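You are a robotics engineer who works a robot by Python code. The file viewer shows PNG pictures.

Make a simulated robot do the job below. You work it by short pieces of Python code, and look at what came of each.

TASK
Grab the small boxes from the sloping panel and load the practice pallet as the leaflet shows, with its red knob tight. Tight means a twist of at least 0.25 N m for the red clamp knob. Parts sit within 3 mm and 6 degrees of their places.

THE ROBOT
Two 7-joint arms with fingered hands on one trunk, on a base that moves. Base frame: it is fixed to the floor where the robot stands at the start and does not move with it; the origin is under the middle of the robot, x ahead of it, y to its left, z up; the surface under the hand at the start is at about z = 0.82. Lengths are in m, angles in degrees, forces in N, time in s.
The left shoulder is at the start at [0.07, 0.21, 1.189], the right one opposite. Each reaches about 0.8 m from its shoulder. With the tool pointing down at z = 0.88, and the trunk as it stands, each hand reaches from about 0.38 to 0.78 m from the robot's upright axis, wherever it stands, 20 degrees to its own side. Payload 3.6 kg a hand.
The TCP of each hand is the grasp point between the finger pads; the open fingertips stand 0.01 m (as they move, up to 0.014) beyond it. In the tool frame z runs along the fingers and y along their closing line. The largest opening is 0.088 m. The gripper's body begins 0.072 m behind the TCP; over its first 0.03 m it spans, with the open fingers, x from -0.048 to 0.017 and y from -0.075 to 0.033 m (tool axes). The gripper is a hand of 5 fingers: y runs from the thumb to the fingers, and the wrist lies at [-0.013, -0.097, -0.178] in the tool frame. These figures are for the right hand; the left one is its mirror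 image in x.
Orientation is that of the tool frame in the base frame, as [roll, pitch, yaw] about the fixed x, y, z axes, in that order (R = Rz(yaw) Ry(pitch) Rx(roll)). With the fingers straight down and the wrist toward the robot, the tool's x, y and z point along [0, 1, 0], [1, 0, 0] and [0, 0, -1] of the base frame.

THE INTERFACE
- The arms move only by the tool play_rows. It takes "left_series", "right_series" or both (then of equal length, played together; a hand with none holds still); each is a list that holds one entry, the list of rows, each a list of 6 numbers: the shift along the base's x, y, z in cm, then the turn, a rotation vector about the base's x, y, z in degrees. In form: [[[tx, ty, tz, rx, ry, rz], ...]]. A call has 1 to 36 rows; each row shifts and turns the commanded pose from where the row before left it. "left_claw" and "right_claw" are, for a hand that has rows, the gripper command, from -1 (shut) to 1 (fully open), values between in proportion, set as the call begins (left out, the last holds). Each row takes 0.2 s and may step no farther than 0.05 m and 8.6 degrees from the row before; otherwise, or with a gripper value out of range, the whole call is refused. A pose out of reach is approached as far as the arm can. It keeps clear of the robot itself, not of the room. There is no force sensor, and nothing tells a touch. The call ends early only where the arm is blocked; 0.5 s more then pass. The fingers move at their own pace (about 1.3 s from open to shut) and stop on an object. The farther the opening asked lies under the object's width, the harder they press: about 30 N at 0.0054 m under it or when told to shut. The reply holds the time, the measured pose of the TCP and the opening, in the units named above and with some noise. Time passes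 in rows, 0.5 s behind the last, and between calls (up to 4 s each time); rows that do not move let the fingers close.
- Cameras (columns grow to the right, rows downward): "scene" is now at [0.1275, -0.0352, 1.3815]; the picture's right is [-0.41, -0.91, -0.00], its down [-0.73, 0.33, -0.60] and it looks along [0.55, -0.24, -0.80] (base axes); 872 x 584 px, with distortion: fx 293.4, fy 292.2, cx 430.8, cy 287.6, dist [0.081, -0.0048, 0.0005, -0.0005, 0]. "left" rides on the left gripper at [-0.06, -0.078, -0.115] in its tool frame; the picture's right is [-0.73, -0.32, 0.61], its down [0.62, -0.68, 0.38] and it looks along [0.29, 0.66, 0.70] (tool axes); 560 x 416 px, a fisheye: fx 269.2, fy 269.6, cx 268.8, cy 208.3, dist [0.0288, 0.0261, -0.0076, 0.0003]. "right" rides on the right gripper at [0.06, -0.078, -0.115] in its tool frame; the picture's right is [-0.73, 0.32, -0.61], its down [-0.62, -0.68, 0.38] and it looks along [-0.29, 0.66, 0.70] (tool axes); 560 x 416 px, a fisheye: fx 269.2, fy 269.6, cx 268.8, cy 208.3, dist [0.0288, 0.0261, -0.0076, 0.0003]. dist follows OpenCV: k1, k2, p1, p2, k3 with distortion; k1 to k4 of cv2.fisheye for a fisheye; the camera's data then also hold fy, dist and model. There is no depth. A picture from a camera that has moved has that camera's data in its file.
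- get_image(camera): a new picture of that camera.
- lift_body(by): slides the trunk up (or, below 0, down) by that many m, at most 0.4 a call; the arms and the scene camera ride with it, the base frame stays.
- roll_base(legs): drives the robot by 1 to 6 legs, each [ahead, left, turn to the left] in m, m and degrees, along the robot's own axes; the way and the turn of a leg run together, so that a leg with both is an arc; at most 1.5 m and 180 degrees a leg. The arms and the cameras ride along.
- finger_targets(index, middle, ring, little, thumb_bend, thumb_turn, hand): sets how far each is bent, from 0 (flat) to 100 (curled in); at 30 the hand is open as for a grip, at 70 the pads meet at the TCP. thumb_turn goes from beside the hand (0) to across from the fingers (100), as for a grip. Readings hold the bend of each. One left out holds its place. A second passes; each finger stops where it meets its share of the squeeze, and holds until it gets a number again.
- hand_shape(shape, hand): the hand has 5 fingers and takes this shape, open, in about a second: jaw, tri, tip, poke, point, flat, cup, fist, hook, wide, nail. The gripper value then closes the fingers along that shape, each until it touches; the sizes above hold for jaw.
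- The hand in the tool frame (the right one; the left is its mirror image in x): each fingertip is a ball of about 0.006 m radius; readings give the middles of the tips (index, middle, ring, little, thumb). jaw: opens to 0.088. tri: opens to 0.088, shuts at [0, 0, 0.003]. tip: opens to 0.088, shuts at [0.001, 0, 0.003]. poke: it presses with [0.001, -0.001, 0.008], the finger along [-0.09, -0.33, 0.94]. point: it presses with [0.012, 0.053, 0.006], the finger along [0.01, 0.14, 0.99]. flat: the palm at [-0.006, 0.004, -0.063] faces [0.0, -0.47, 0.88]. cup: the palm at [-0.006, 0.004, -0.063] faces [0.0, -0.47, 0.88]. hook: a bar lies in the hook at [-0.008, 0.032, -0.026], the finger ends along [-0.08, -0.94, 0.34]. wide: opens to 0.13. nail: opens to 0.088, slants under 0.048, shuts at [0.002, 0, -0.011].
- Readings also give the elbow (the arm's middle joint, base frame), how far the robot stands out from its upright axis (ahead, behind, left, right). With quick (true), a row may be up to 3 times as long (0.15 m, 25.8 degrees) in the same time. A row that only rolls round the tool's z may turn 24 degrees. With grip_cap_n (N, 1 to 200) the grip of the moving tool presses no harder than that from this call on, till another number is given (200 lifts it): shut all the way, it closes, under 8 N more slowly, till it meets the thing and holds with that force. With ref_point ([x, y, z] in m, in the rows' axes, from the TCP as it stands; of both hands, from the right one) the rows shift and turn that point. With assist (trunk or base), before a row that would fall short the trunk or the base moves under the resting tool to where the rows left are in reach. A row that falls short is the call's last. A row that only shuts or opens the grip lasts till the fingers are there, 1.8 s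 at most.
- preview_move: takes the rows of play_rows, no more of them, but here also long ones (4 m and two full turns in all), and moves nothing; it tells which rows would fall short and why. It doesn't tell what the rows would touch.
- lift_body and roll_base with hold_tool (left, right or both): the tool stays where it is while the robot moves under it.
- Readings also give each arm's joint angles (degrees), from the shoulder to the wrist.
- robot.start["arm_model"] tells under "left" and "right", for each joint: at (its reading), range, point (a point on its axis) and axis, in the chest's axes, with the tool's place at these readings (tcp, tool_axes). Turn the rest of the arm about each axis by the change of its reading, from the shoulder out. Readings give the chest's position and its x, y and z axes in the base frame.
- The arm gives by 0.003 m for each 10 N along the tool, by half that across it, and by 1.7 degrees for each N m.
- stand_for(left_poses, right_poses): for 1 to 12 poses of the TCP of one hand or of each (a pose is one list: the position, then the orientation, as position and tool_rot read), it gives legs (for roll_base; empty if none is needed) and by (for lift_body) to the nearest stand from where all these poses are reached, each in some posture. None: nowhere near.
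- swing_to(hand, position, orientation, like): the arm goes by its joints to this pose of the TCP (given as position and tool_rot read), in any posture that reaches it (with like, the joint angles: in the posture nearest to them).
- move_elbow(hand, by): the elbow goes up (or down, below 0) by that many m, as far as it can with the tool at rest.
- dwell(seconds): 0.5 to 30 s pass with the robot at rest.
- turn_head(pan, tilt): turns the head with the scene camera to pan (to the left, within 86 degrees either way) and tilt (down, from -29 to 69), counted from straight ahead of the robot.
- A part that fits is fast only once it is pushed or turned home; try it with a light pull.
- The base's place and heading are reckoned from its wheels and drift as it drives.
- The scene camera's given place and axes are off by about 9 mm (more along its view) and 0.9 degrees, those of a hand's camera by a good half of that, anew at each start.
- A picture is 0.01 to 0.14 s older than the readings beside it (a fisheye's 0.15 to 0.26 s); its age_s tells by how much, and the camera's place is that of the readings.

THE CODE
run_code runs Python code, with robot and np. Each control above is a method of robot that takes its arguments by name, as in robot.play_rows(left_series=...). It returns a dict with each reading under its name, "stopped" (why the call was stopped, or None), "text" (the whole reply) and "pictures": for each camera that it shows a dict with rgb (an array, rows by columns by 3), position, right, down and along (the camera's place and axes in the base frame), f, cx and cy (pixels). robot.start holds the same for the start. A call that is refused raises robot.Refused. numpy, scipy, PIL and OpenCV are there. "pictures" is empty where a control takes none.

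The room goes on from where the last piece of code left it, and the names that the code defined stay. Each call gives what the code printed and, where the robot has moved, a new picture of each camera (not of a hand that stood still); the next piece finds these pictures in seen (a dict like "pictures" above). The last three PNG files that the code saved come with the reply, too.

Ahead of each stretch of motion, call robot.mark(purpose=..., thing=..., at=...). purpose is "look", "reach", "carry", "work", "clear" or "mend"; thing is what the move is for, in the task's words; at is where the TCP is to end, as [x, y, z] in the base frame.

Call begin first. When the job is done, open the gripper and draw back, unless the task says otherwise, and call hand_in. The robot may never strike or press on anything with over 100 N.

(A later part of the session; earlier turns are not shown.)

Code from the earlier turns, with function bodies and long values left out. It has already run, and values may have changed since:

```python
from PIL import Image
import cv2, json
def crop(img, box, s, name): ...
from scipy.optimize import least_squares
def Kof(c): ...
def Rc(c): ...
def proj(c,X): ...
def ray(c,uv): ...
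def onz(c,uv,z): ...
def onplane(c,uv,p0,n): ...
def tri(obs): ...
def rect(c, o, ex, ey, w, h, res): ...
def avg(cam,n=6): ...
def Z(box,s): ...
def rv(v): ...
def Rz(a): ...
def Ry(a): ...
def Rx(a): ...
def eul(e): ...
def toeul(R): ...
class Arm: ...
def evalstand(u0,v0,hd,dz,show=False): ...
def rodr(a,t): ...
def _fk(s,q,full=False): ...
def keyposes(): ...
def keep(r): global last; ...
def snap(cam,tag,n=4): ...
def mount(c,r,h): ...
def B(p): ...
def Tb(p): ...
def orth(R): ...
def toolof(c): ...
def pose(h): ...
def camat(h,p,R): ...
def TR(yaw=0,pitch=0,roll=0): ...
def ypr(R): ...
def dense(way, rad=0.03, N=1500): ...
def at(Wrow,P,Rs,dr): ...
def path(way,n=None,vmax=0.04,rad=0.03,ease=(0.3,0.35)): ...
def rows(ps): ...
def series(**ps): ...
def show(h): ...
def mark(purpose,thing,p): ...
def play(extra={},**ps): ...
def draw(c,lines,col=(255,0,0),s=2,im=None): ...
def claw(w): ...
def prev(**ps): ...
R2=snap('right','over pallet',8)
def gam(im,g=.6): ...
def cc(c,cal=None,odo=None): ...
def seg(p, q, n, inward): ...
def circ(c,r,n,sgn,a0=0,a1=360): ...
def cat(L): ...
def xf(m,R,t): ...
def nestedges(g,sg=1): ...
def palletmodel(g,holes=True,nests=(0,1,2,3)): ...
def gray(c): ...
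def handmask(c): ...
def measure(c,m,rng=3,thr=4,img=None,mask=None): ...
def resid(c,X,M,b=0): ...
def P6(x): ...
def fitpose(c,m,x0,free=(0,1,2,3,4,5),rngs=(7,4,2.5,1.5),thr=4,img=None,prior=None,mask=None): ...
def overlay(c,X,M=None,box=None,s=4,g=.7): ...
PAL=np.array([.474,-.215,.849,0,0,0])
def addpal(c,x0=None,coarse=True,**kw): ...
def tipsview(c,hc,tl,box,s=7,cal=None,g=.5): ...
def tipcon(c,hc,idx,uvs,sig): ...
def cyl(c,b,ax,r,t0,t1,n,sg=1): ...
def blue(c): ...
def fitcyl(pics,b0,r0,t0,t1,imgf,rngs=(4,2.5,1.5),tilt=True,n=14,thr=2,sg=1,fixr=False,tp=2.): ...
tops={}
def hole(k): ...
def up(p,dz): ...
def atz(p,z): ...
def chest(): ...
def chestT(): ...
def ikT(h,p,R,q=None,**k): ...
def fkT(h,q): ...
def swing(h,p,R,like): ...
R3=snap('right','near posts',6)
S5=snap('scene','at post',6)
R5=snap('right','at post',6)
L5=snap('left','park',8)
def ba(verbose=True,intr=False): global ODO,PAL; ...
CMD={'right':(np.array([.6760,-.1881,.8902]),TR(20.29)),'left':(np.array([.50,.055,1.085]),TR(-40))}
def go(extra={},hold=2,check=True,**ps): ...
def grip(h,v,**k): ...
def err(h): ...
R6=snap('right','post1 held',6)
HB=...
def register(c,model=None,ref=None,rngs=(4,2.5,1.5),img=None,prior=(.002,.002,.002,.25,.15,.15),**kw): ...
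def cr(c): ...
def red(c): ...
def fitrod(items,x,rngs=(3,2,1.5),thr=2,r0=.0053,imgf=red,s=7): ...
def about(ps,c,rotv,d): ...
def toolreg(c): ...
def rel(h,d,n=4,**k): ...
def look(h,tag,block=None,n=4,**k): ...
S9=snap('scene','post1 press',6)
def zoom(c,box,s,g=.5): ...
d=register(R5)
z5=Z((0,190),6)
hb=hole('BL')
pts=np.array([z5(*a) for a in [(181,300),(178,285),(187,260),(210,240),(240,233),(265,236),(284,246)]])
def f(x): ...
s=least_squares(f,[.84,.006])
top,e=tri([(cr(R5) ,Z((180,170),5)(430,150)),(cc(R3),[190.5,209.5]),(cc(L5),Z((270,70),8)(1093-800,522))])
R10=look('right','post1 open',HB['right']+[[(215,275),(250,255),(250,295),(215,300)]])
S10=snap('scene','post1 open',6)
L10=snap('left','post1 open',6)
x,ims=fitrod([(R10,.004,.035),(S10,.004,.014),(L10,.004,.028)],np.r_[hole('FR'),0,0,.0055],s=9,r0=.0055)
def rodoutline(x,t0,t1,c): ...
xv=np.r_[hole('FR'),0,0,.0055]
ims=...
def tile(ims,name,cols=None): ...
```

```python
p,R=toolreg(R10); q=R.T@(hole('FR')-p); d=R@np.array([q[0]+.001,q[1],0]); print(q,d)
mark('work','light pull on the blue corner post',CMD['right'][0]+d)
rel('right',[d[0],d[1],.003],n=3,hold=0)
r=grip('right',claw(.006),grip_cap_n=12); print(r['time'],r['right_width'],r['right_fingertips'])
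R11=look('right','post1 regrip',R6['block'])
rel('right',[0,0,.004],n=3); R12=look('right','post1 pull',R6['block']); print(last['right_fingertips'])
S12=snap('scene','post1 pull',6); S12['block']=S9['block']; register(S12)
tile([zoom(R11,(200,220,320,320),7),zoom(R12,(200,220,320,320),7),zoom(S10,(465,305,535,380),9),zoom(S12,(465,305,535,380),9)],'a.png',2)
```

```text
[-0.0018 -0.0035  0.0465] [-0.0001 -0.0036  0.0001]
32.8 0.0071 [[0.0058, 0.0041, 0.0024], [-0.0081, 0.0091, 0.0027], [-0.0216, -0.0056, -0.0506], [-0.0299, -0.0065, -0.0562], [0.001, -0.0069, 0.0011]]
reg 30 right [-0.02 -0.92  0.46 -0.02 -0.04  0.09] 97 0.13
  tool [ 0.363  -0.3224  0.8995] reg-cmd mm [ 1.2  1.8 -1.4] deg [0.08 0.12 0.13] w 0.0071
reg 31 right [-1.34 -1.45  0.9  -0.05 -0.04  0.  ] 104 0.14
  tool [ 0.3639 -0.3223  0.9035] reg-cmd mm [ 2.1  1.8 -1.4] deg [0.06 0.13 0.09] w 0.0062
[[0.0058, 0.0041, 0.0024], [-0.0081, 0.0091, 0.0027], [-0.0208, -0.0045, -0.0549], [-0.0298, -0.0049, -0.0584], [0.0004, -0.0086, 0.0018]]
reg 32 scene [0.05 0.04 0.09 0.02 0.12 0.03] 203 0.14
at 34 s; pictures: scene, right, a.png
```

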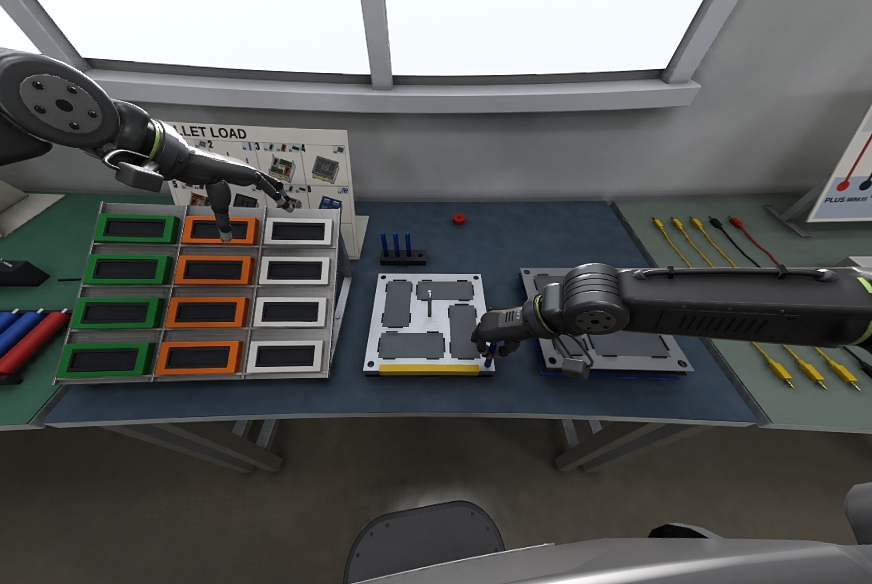

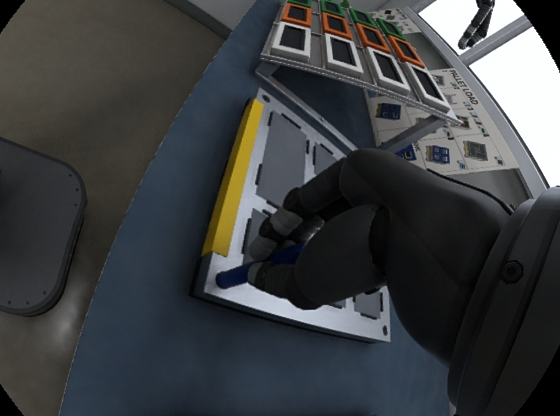

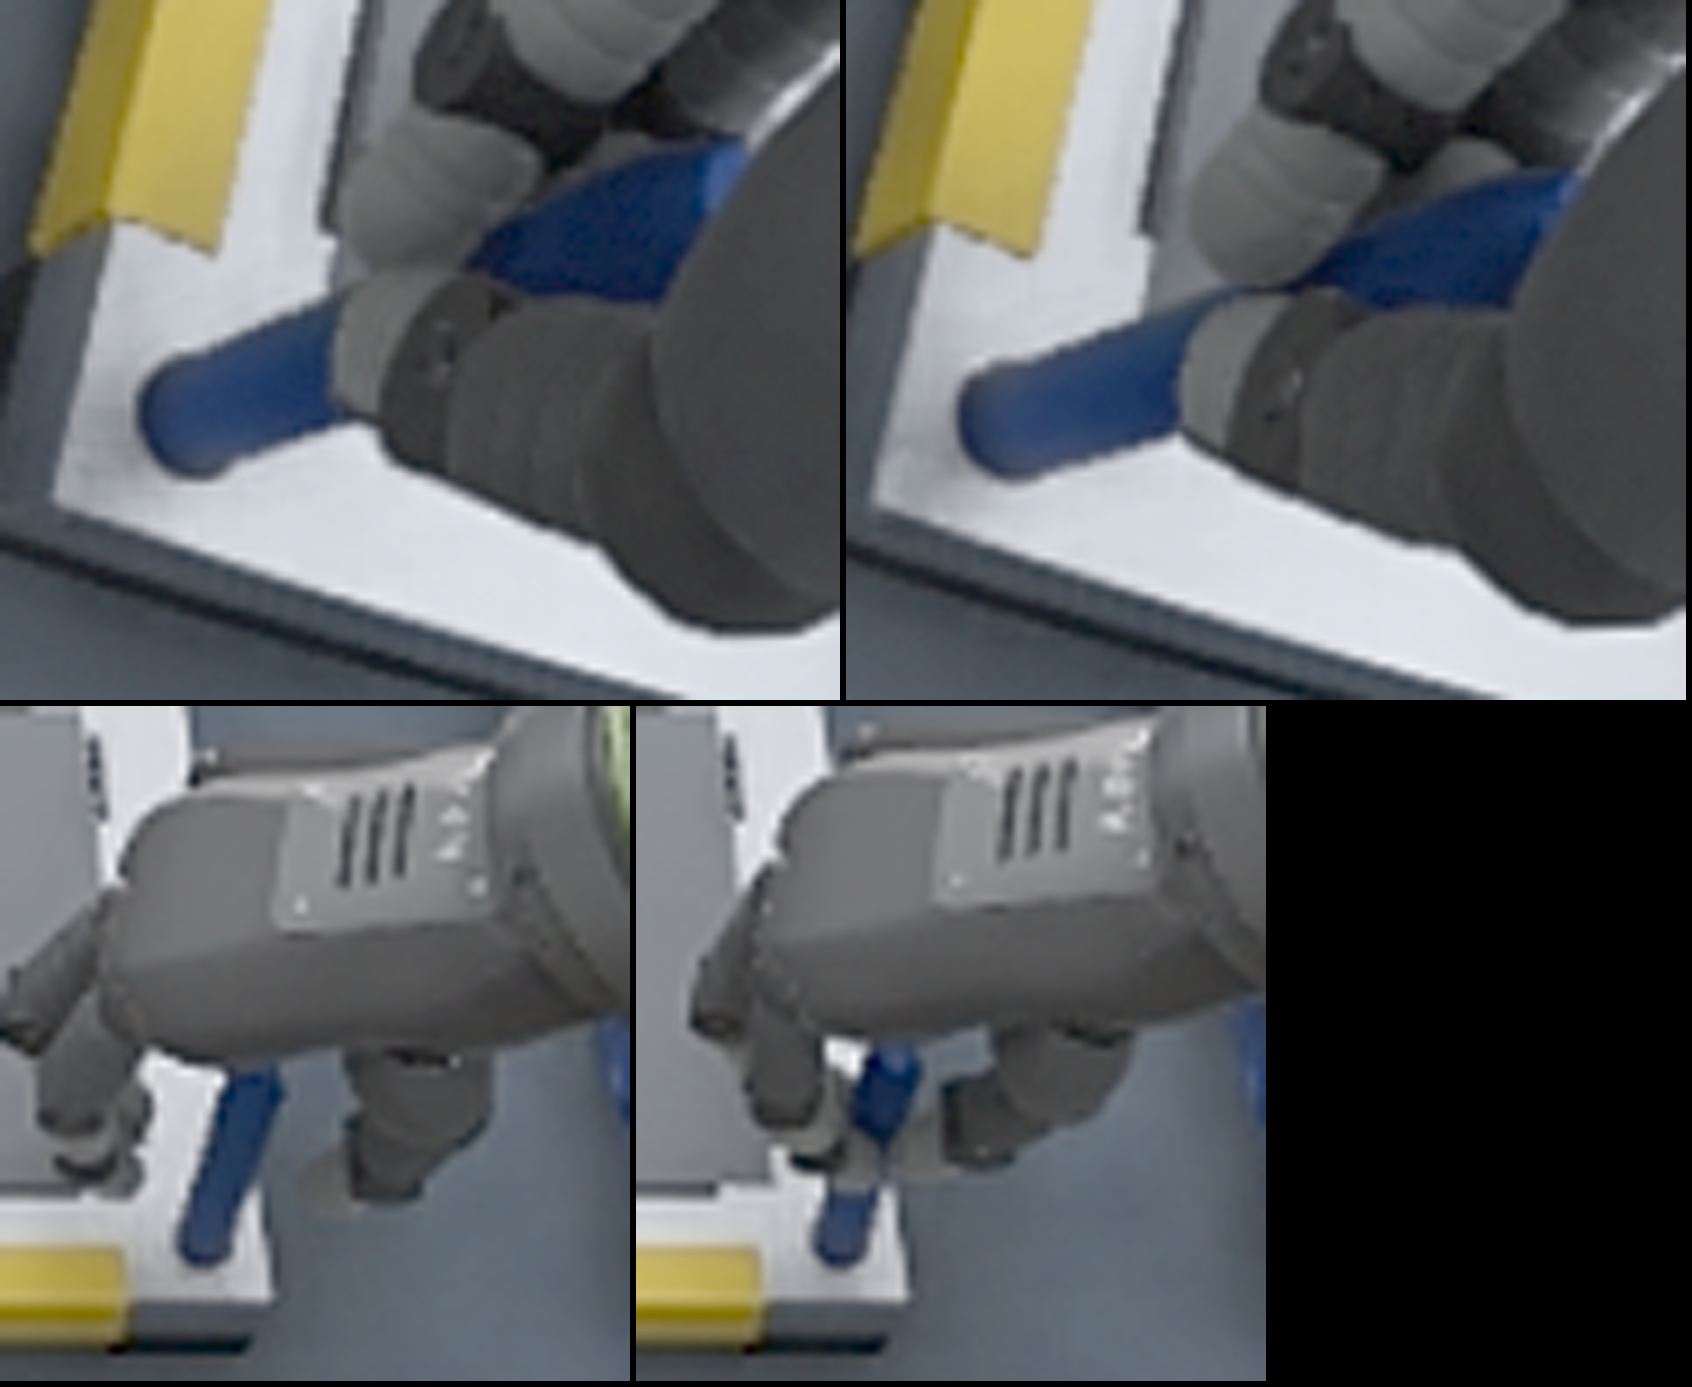

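```python
mark('work','press the blue corner post home',CMD['right'][0]+[0,0,-.013])
rel('right',[-.0005,0,-.013],n=6,extra=dict(grip_cap_n=22,right_claw=claw(.004))); R13=look('right','post1 press2',R6['block']); print(last['right_fingertips'])
tile([zoom(R12,(200,220,320,320),7),zoom(R13,(200,220,320,320),7)],'a.png',2)
```

```text
reg 33 right [-0.65 -0.97  0.7  -0.04 -0.07  0.03] 95 0.15
  tool [ 0.3615 -0.3202  0.8912] reg-cmd mm [ 0.1  3.9 -0.7] deg [0.11 0.12 0.22] w 0.0025
[[0.0076, 0.004, 0.0027], [-0.0085, 0.0056, 0.0021], [-0.0203, -0.0031, -0.0553], [-0.0298, -0.0049, -0.0584], [0.0018, -0.003, 0.0015]]
at 37 s; pictures: scene, right, a.png
```

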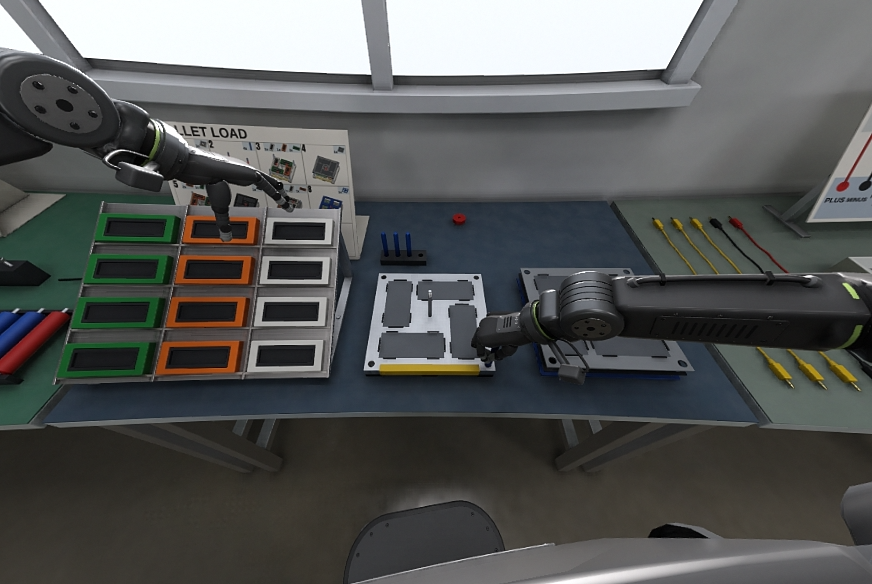

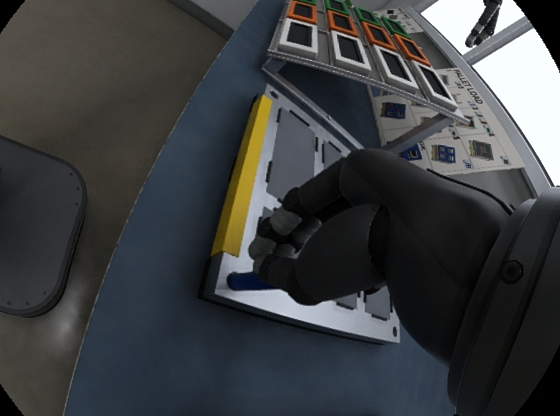

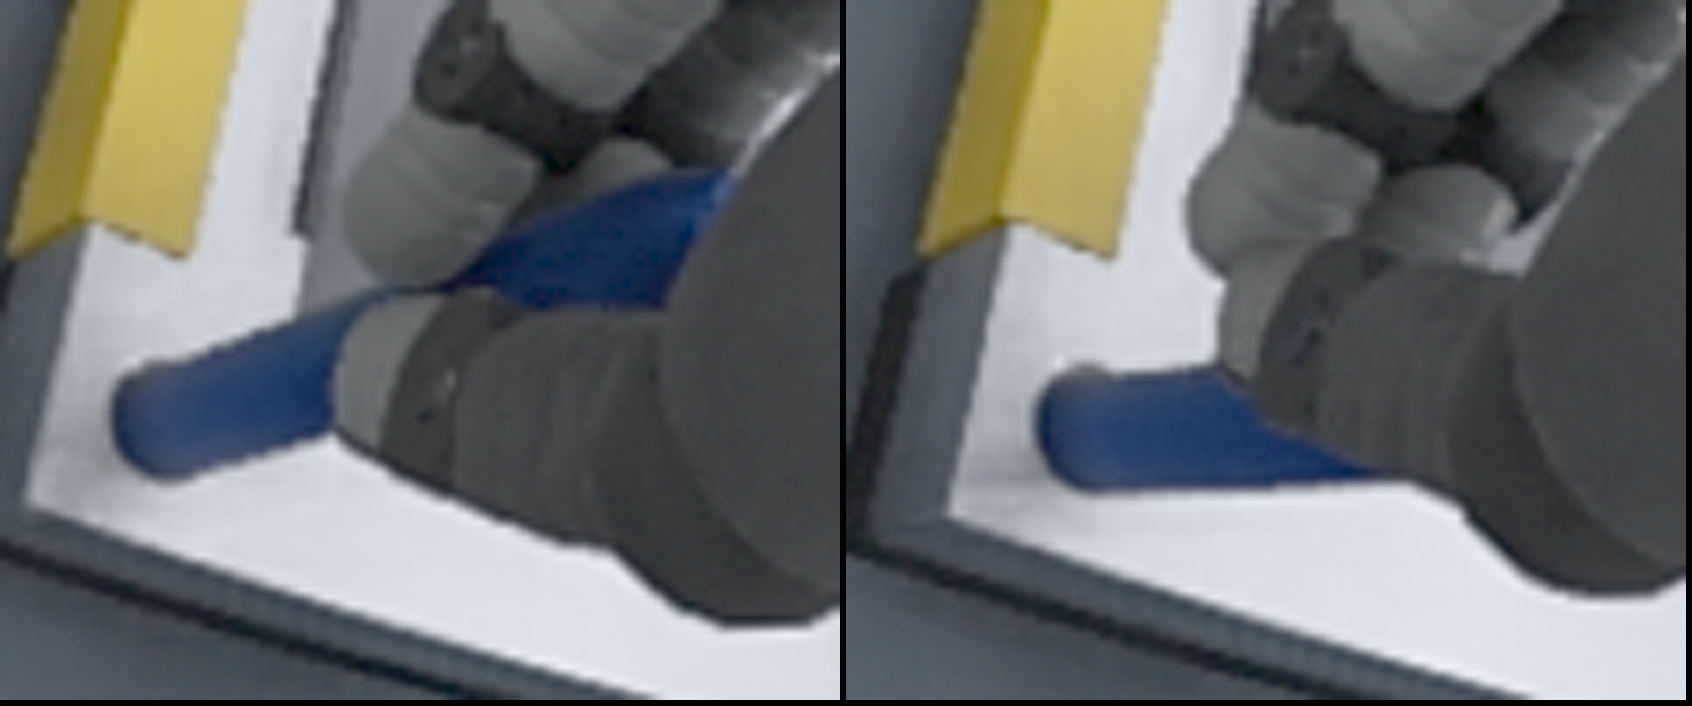

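```python
c=CMD['right']; c1=(c[0]+[.0015,-.002,.003],c[1])
mark('clear','blue corner post',c1[0])
go(dict(right_claw=claw(.034),grip_cap_n=12),right=path([c,c1],n=3)); R14=look('right','post1 open2',R10['block']); S14=snap('scene','post1 open2',6); S14['block']=S9['block']; register(S14)
ims=[overlay(cr(c),np.vstack([rodoutline(xv,0,.07,cr(c)),circ(up(hole('FR'),.0765),.004,12,1)[0]]),box=b,s=s,g=.5) for c,b,s in ((R14,(210,220,330,320),7),(S14,(470,325,515,375),13))]
tile(ims,'a.png')
```

```text
reg 34 right [-0.16 -2.23  0.46 -0.06  0.05 -0.03] 93 0.11
  tool [ 0.3636 -0.3249  0.8935] reg-cmd mm [ 0.7  1.3 -1.4] deg [0.03 0.13 0.08] w 0.0333
reg 35 scene [0.04 0.07 0.06 0.01 0.11 0.05] 203 0.13
at 38 s; pictures: scene, right, a.png
```

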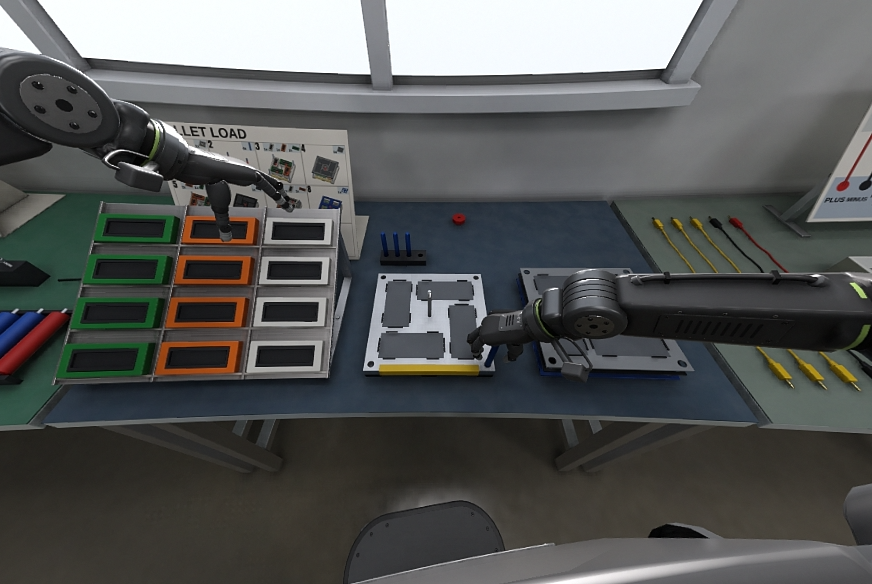

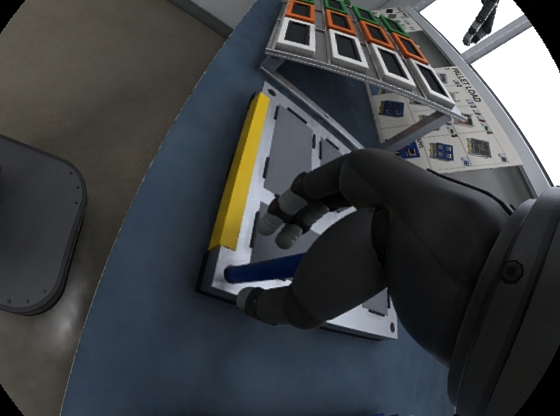

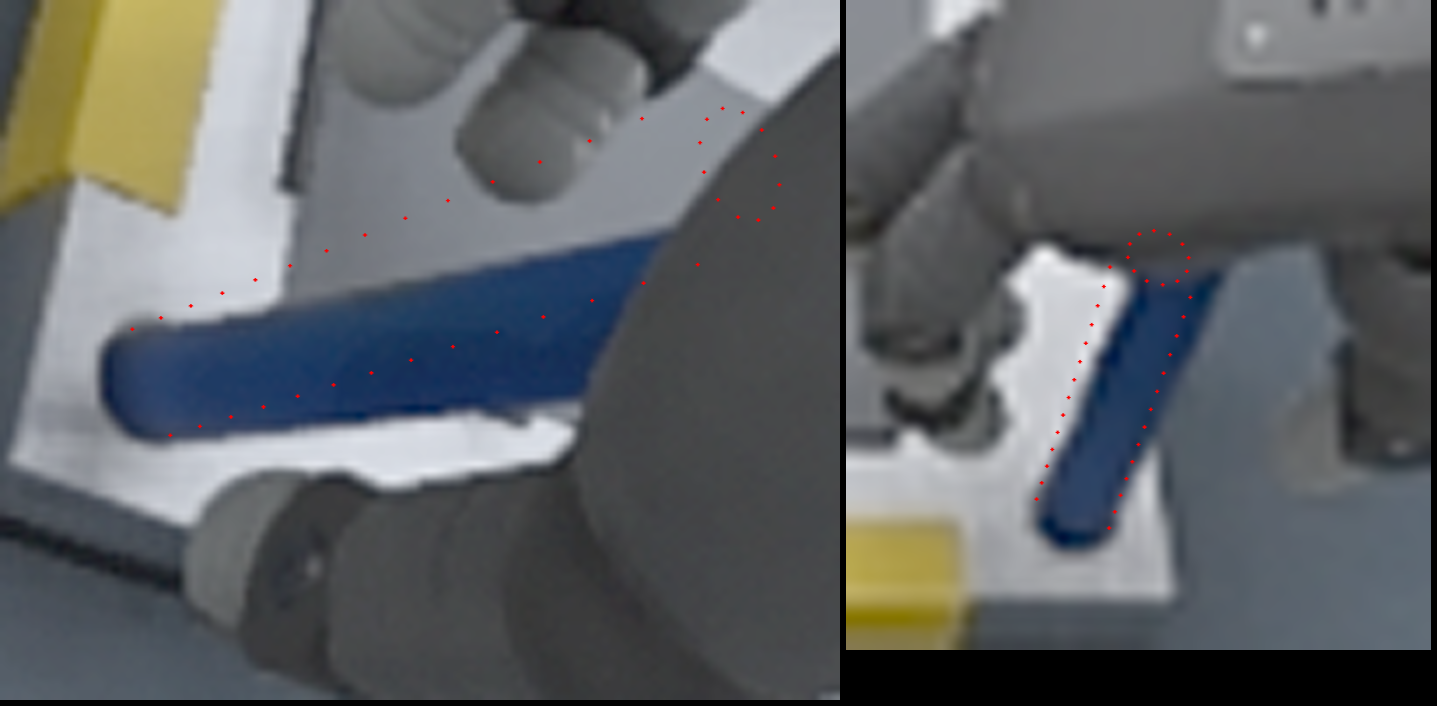

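```python
L14=snap('left','post1 open2',6); register(L14)
x,ims=fitrod([(R14,.004,.05),(S14,.004,.05),(L14,.004,.012)],np.r_[hole('FR')+[.0005,-.0005,0],.1,-.08,.0055],s=8,r0=.0055,rngs=(4,3,2,1.5)); tile(ims,'a.png')
p,R=toolreg(R14); a=np.array([x[3],x[4],1]); q=x[:3]+a*(p[2]-.003-x[2]); print('post at pad level, tool frame',R.T@(q-p),q-hole('FR'),last['right_fingertips'])
```

```text
reg 36 left [-0.67  0.73 -0.48 -0.   -0.1   0.1 ] 237 0.14
rod [ 0.3653 -0.3242  0.8511  0.0765 -0.087   0.0057] tilt deg [ 4.4 -5. ] sd [0.05 0.04] [0.13 0.08] mad 0.11
post at pad level, tool frame [-0.0052 -0.0015  0.0032] [ 0.0034 -0.0039  0.0394] [[0.0068, 0.0218, 0.0039], [-0.0077, 0.0219, 0.0022], [-0.0211, -0.0056, -0.0473], [-0.0306, -0.007, -0.0512], [0.001, -0.0239, 0.0032]]
at 38 s; pictures: a.png
```

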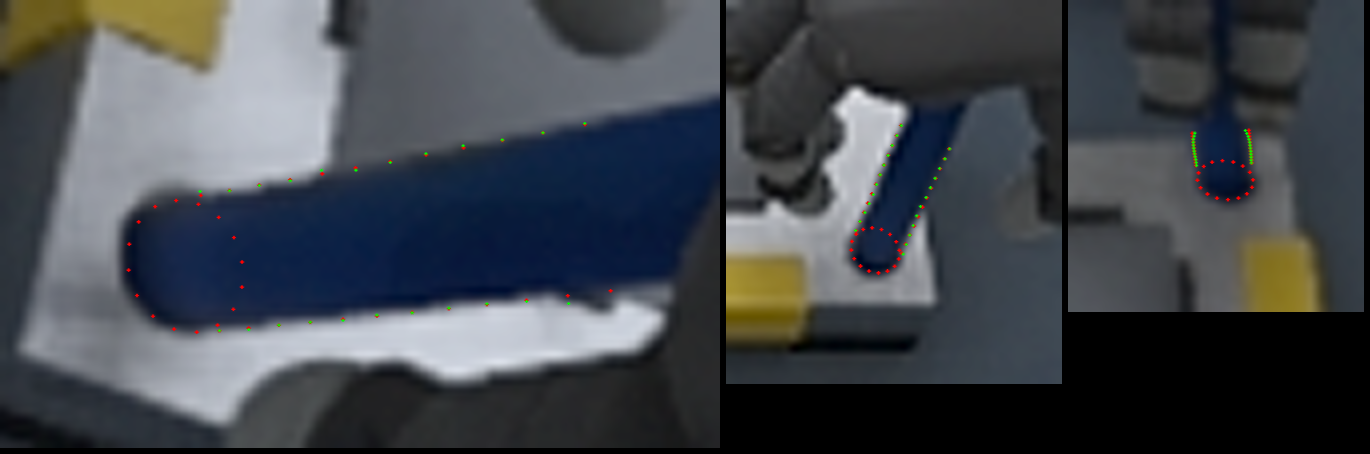

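```python
OFF=toolreg(R14)[0]-CMD['right'][0]; Rt=TR(75); gx=np.array([-.0005,0,0])
zt=.905; q=x[:3]+a*(zt-.003-x[2])
c1=(atz(q-Rt@gx,zt)-OFF,Rt); c2=(atz(hole('FR')-Rt@gx,zt+.0003)-OFF,Rt)
mark('mend','stand the blue corner post upright',c2[0])
go(right=path([CMD['right'],c1],n=3),hold=0)
r=grip('right',claw(.008),grip_cap_n=8); print(r['right_width'],r['right_fingertips'])
go(right=path([c1,c2],n=4)); R15=look('right','post1 upright',R6['block']); S15=snap('scene','post1 upright',6); S15['block']=S9['block']; register(S15); L15=snap('left','post1 upright',6); register(L15)
x,ims=fitrod([(R15,.004,.024),(S15,.004,.02),(L15,.004,.025)],np.r_[hole('FR'),0,0,.0057],s=8,r0=.0057); tile(ims+[zoom(R15,(200,220,320,320),6)],'a.png')
print(last['right_fingertips'])
```

```text
0.0111 [[0.0067, 0.0082, 0.0026], [-0.0062, 0.0099, 0.0026], [-0.0208, -0.0061, -0.0492], [-0.0312, -0.0072, -0.054], [0.0005, -0.0091, 0.0012]]
reg 37 right [-0.22 -2.29 -0.74 -0.03 -0.1  -0.13] 103 0.13
  tool [ 0.3654 -0.3232  0.9061] reg-cmd mm [ 1.7  1.7 -0.6] deg [ 0.13 -0.23  0.16] w 0.0094
reg 38 scene [0.09 0.06 0.13 0.01 0.12 0.04] 203 0.15
reg 39 left [-0.86  0.71 -0.31 -0.02 -0.13  0.11] 237 0.12
rod [ 0.3643 -0.3238  0.8511  0.0309  0.0115  0.0058] tilt deg [1.8 0.7] sd [0.12 0.1 ] [0.49 0.41] mad 0.16
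[[0.007, 0.007, 0.0015], [-0.007, 0.0092, 0.0034], [-0.021, -0.0043, -0.0526], [-0.0305, -0.0045, -0.057], [0.0001, -0.0091, 0.002]]
at 42 s; pictures: scene, right, a.png
```

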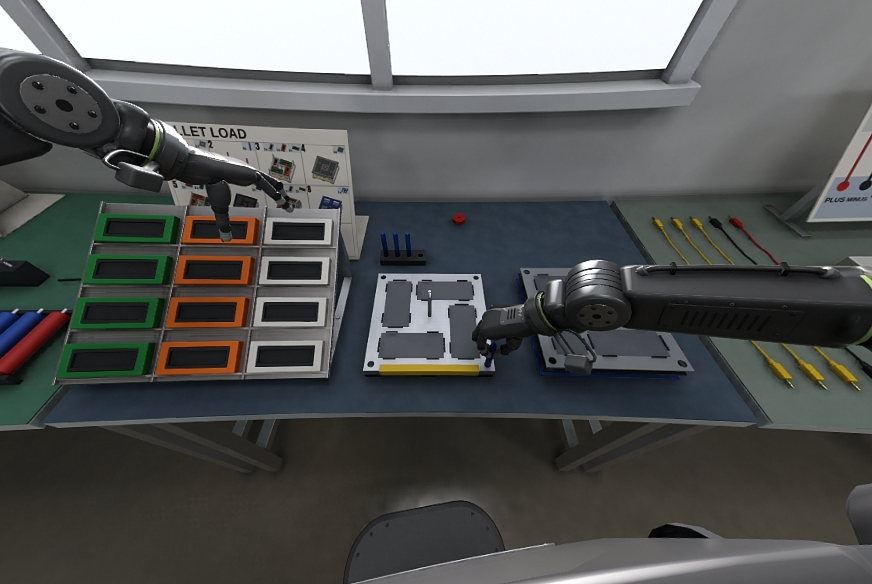

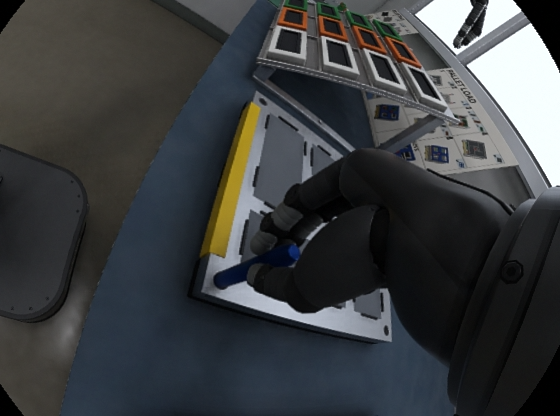

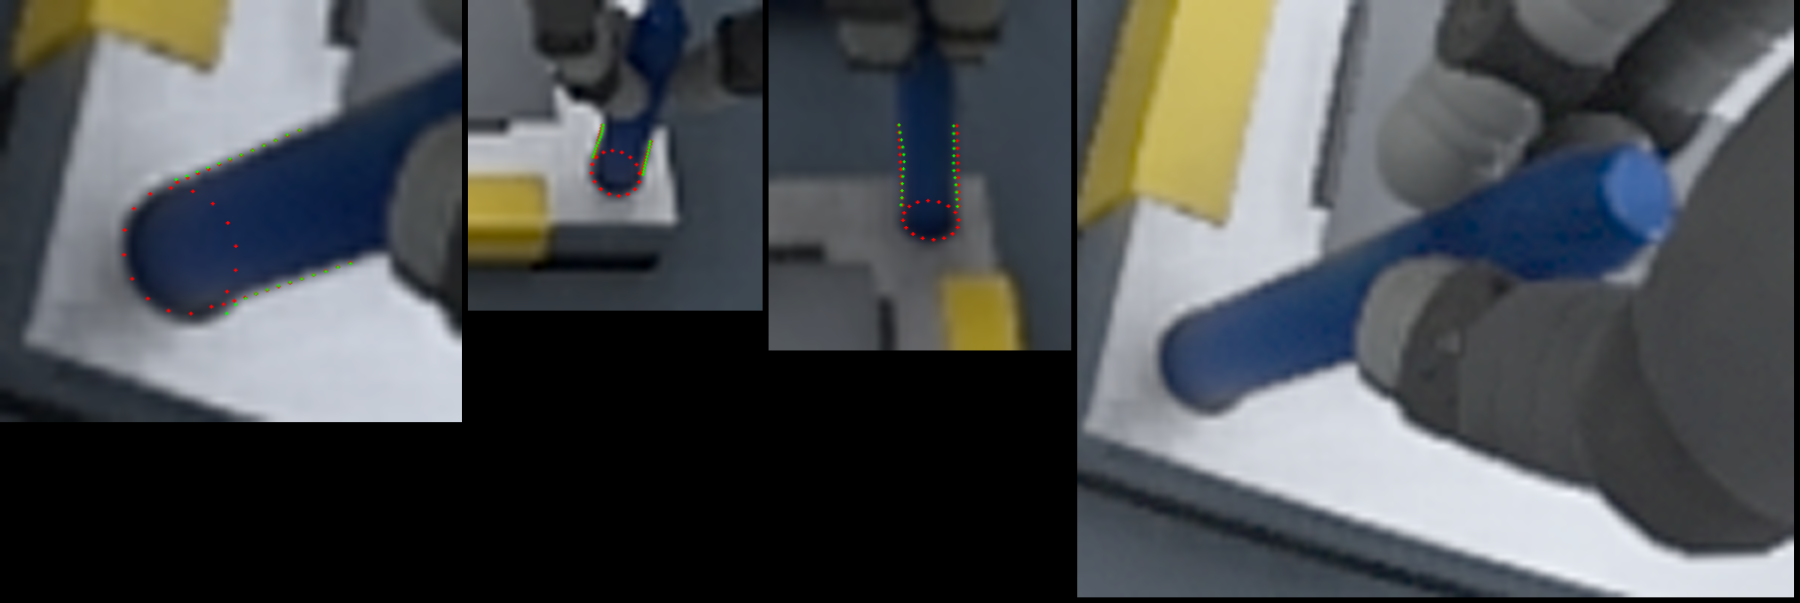

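```python
register(L5); register(S5); register(R3); register(R2)
for i in range(4):
    x,ims=fitrod([(R5,.004,.045),(L5,.004,.035),(R3,.004,.045),(R2,.004,.05),(S5,.004,.04)],np.r_[atz(tops[i],.845),0,0,.0057],s=8,r0=.0057,imgf=blue)
    tops[i]=atz(x[:3]+np.array([x[3],x[4],1])*.042,.916)
p,R=toolreg(R5); OFF5=p-np.array([.6760,-.1881,.8902]); print('reg-cmd at holder',OFF5*1e3,'post3 in tool',R.T@(tops[3]-p))
def topost(i,yaw,via):
    c=CMD['right']; Rt=TR(yaw); g=(atz(tops[i]-Rt@np.array([0,0,0.]),.890)-OFF5,Rt)
    return [c]*3+path([c,(atz(c[0],.968),c[1],.02)]+via+[(atz(g[0],.962),Rt,.025),g],vmax=.04,ease=(.2,.35))[1:]
pr=topost(2,20,[([.52,-.27,.975],TR(45),.08)]); print(len(pr))
mark('clear','blue corner post',atz(CMD['right'][0],.96))
go(dict(right_claw=claw(.032)),right=pr[:3],hold=0)
mark('reach','second blue corner post',pr[-1][0])
go(right=pr[2:]); err('right')
R16=look('right','at post2'); S16=snap('scene','at post2',6); register(S16)
p,R=toolreg(R16); print('post in tool',R.T@(tops[2]-p))
x,ims=fitrod([(S16,.004,.06),(snap('left','at post2',6),.004,.06)],np.r_[hole('FR'),0,0,.0057],s=6,r0=.0057)
tile(ims+[overlay(cr(R16),rodoutline(np.r_[atz(tops[2],.84),0,0,.0057],0,.07,cr(R16)),box=(170,180,330,330),s=5)],'a.png')
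```

```text
reg 16 left [ 0.78 -0.12  0.88 -0.01 -0.03 -0.03] 240 0.12
reg 14 scene [ 0.02  0.06  0.18  0.03 -0.01  0.  ] 240 0.14
reg 10 right [ 0.65  0.88 -2.15 -0.18 -0.16 -0.08] 105 0.15
reg 8 right [-0.87  0.07  0.18 -0.08  0.   -0.02] 214 0.14
rod [ 0.6771 -0.0988  0.845  -0.0091 -0.0041  0.0053] tilt deg [-0.5 -0.2] sd [0.27 0.16] [0.7  0.42] mad 0.24
rod [ 0.6766 -0.1286  0.845   0.0005  0.0001  0.0053] tilt deg [0. 0.] sd [0.28 0.11] [0.7  0.26] mad 0.23
rod [ 0.6765 -0.1584  0.845   0.0151  0.0024  0.0054] tilt deg [0.9 0.1] sd [0.28 0.07] [0.62 0.14] mad 0.24
rod [ 0.6769 -0.1882  0.845   0.0053 -0.0004  0.0053] tilt deg [ 0.3 -0. ] sd [0.29 0.1 ] [0.59 0.18] mad 0.26
reg-cmd at holder [ 1.0938  0.8495 -0.4879] post3 in tool [-0.001  -0.0003 -0.0263]
19
right at [ 0.6758 -0.1587  0.8904] [20.  -0.2 -0.4] meas-cmd mm [-0.2  0.5 -0.1] deg [-0.28 -0.35 -0.01] w 0.0318 q [83, 10, -103, 50, 68, -44, 42] t 47.8
reg 40 right [-0.59 -1.52  1.71 -0.11 -0.02  0.05] 31 0.19
  tool [ 0.6763 -0.1568  0.8886] reg-cmd mm [ 0.3  2.4 -1.9] deg [-0.32 -0.34  0.1 ] w 0.0318
reg 41 scene [ 0.04 -0.04  0.18  0.04  0.    0.15] 235 0.15
post in tool [-0.002   0.0003 -0.0274]
rod [ 0.3645 -0.3238  0.8511 -0.0115  0.0077  0.0055] tilt deg [-0.7  0.4] sd [0.16 0.19] [0.31 0.29] mad 0.18
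at 48 s; pictures: scene, right, a.png
```

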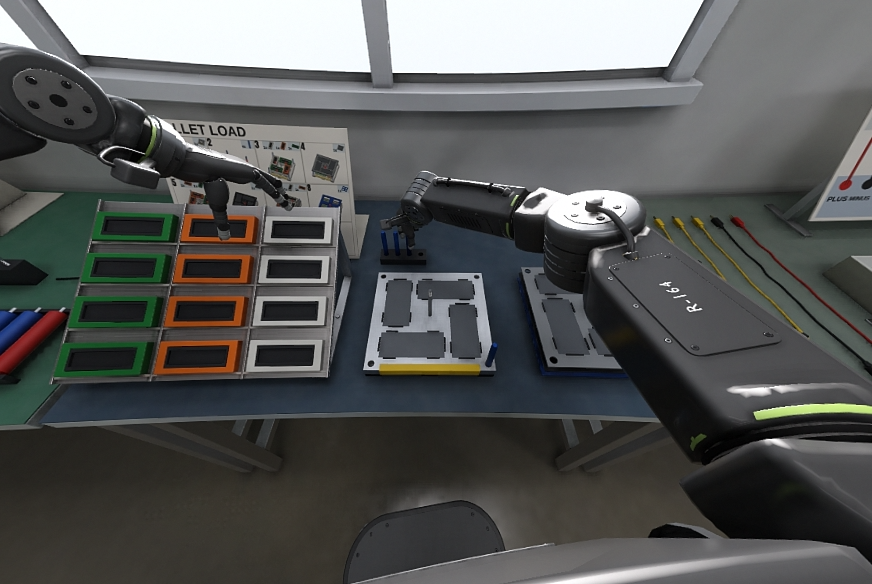

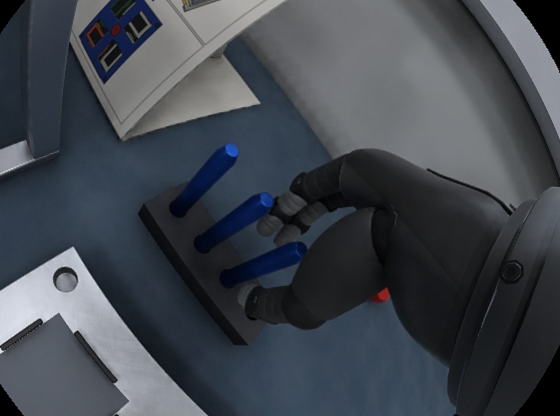

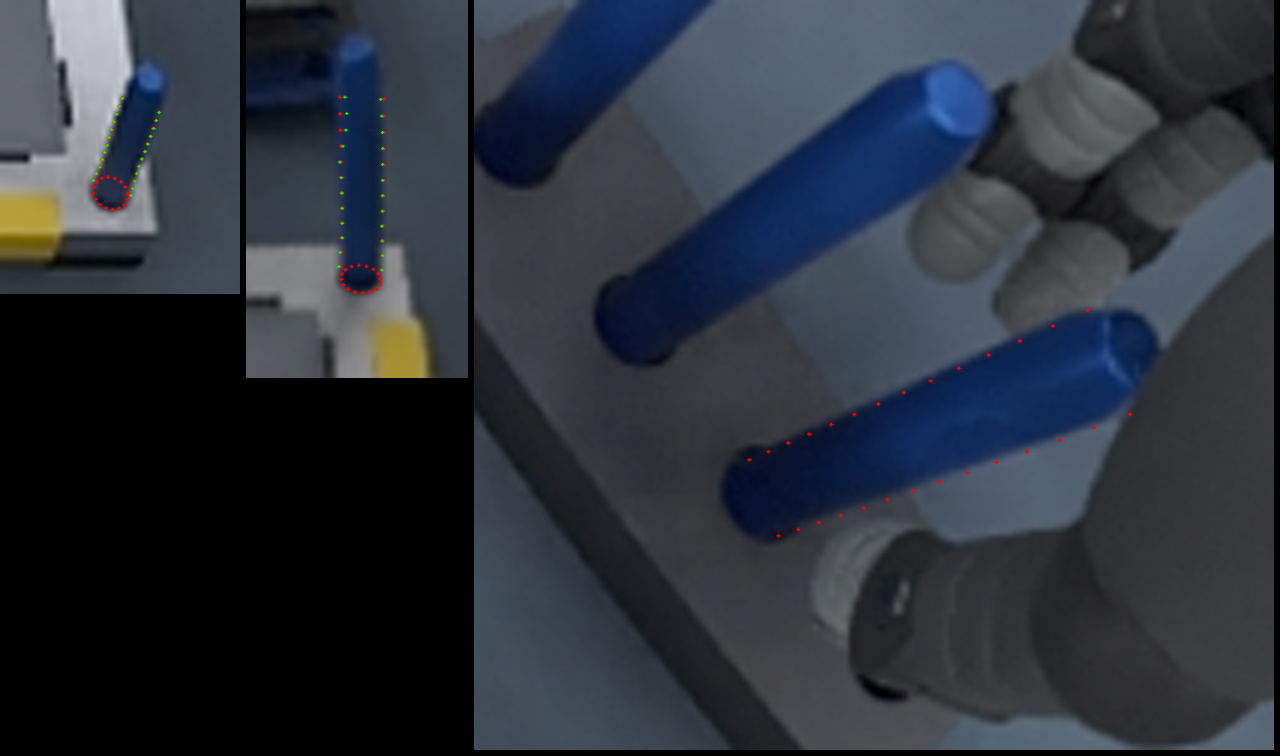

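```python
def pickcarry(k,yaw,via,off,thing):
    mark('reach',thing,CMD['right'][0])
    r=grip('right',claw(.007),grip_cap_n=8); print('grip',r['right_width'],r['right_fingertips'])
    assert .006<r['right_width']<.014
    p0,R0_=CMD['right']; h=hole(k); e=atz(h,PAL[2]+.005+.063)-off
    pr=path([(p0,R0_),(up(p0,.068),R0_,.03)]+via+[(atz(e,.955),TR(yaw),.03),(e,TR(yaw))],vmax=.035,ease=(.3,.35))
    mark('carry',thing+' to its hole',pr[-1][0]); go(right=pr); print(last['right_width'],last['right_fingertips'],last['right_joint angles'])
def postlook(k,tag):
    c=look('right',tag,HB['right']+[[(205,270),(250,255),(250,300),(205,305)]]); s=snap('scene',tag,6); l=snap('left',tag,6); register(s); register(l)
    p,R=toolreg(c); tip=p+R@np.array([-.001,0,.063])
    x,ims=fitrod([(c,.003,.03),(s,.004,.028),(l,.003,.035)],np.r_[tip,0,0,.0057],s=8,r0=.0057,rngs=(5,3,2,1.5))
    print('tip-hole mm',((x[:3]-hole(k))*1e3).round(1),'tip in tool',R.T@(x[:3]-p)); tile(ims+[zoom(c,(190,220,320,320),6)],'a.png'); return x,c,s,l
pickcarry('FL',45,[],np.array([.0007,.0015,-.001]),'second blue corner post')
x,c_,s_,l_=postlook('FL','post2 mouth')
```

```text
grip 0.0098 [[0.0069, 0.007, 0.0024], [-0.0073, 0.0092, 0.0029], [-0.0207, -0.0063, -0.0479], [-0.031, -0.0071, -0.053], [-0.0001, -0.0102, 0.0019]]
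0.0082 [[0.0079, 0.007, 0.0031], [-0.0073, 0.0092, 0.0029], [-0.021, -0.0056, -0.0494], [-0.031, -0.0066, -0.0537], [-0.0003, -0.0109, 0.0021]] [88.6, 19.3, -107.5, 121.8, 41.1, -64.6, 80.4]
reg 43 right [-0.14 -0.46  0.22 -0.06  0.02 -0.03] 89 0.13
  tool [ 0.3655 -0.101   0.9181] reg-cmd mm [ 0.2  0.6 -1.9] deg [ 0.12 -0.11  0.03] w 0.0082
reg 44 scene [ 0.09 -0.02 -0.11  0.1  -0.13 -0.  ] 144 0.16
reg 45 left [ 0.12 -0.24  0.59 -0.03 -0.04  0.1 ] 223 0.13
rod [ 0.3643 -0.1043  0.8551  0.0241  0.0484  0.0058] tilt deg [1.4 2.8] sd [0.09 0.06] [0.28 0.18] mad 0.14
tip-hole mm [-1.7 -4.2  4.1] tip in tool [-0.0015 -0.0034  0.063 ]
at 53 s; pictures: scene, right, a.png
```

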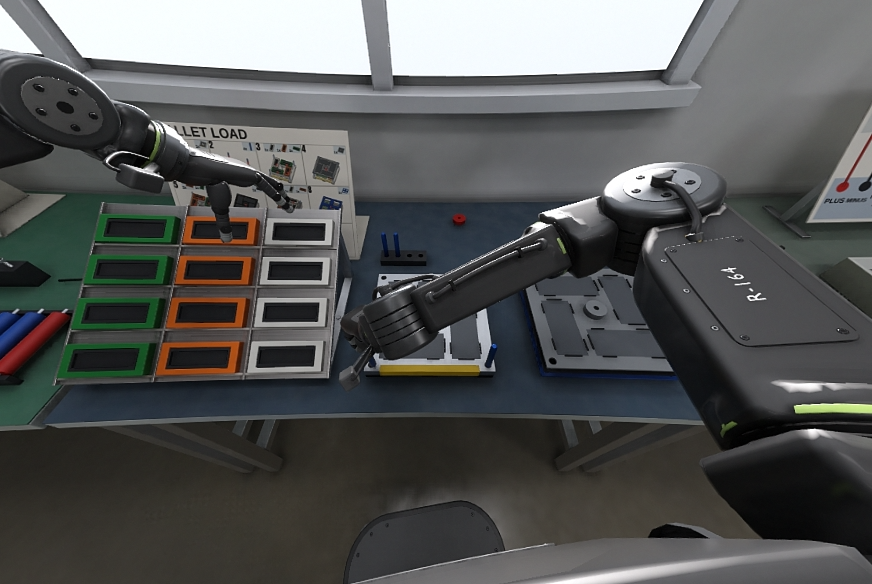

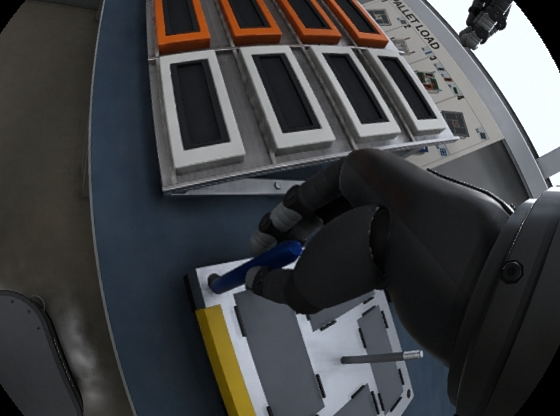

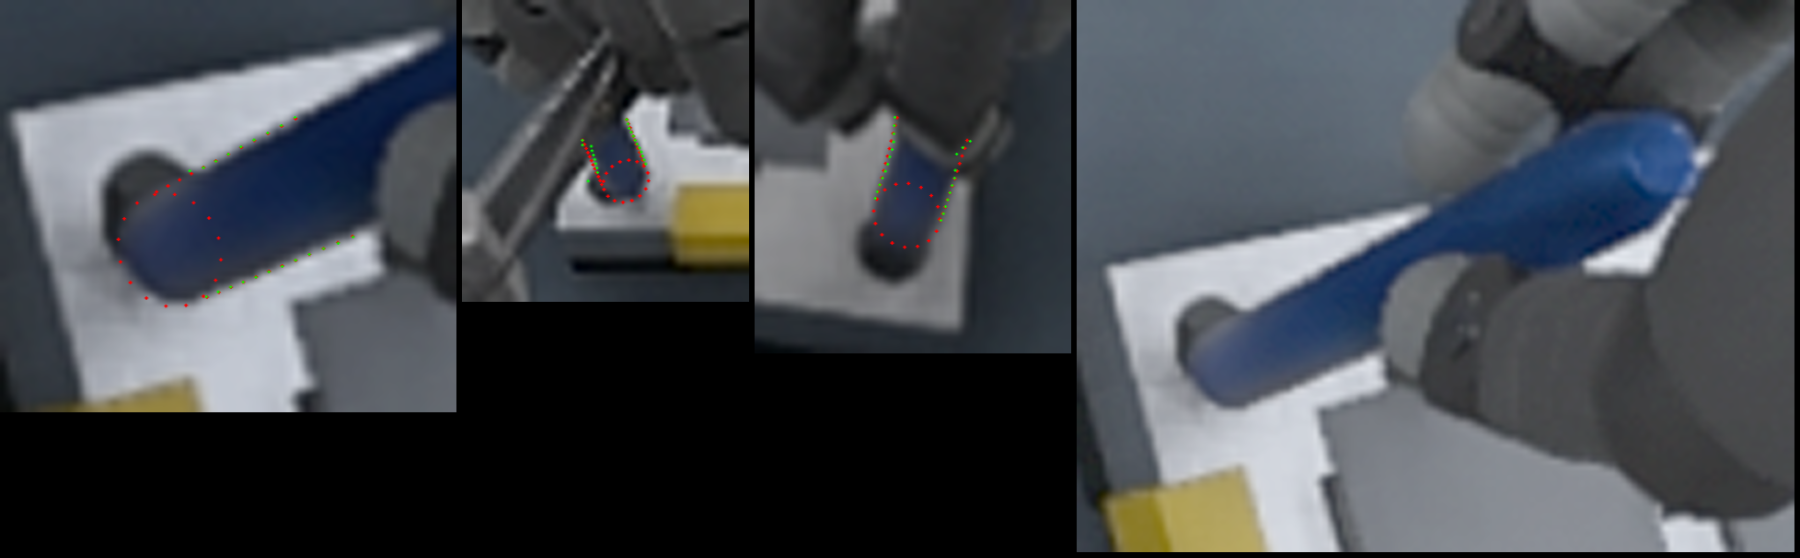

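```python
def align(k,x,zt=.002):
    d=hole(k)-x[:3]; d[2]+=zt
    tg=about(CMD['right'],x[:3],[np.degrees(x[4]),-np.degrees(x[3]),0],d)
    go(right=path([CMD['right'],tg],n=4))
def insert(k,x,depth=.0145):
    d=hole(k)-x[:3]; c0=CMD['right']; c1=(c0[0]+[d[0],d[1],0],c0[1]); c2=(up(c1[0],d[2]-depth),c0[1])
    go(right=[c0,c1]+path([c1,c2],n=6)[1:])
mark('carry','second blue corner post into the front left hole',atz(hole('FL'),.9))
align('FL',x); x,c_,s_,l_=postlook('FL','post2 mouth b')
if np.linalg.norm((x[:3]-hole('FL'))[:2])<.0016:
    insert('FL',x); c2_=look('right','post2 in',c_['block']); print(last['right_fingertips'])
    tile([zoom(c_,(190,220,320,320),6),zoom(c2_,(190,220,320,320),6)],'b.png')
```

```text
reg 46 right [-0.9  -0.54  0.09 -0.02  0.08  0.01] 89 0.15
  tool [ 0.3668 -0.1006  0.9162] reg-cmd mm [ 1.3 -0.1 -1.8] deg [-0.18 -0.25 -0.04] w 0.0061
reg 47 scene [-0.43  0.17  0.62  0.06 -0.05 -0.06] 142 0.17
reg 48 left [ 0.21 -0.25  0.64 -0.04 -0.03  0.1 ] 221 0.12
rod [ 0.3671 -0.1035  0.8533 -0.0129  0.0351  0.0058] tilt deg [-0.7  2. ] sd [0.12 0.08] [0.38 0.22] mad 0.18
tip-hole mm [ 1.1 -3.4  2.3] tip in tool [-0.003  -0.0051  0.0627]
at 56 s; pictures: scene, a.png
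```

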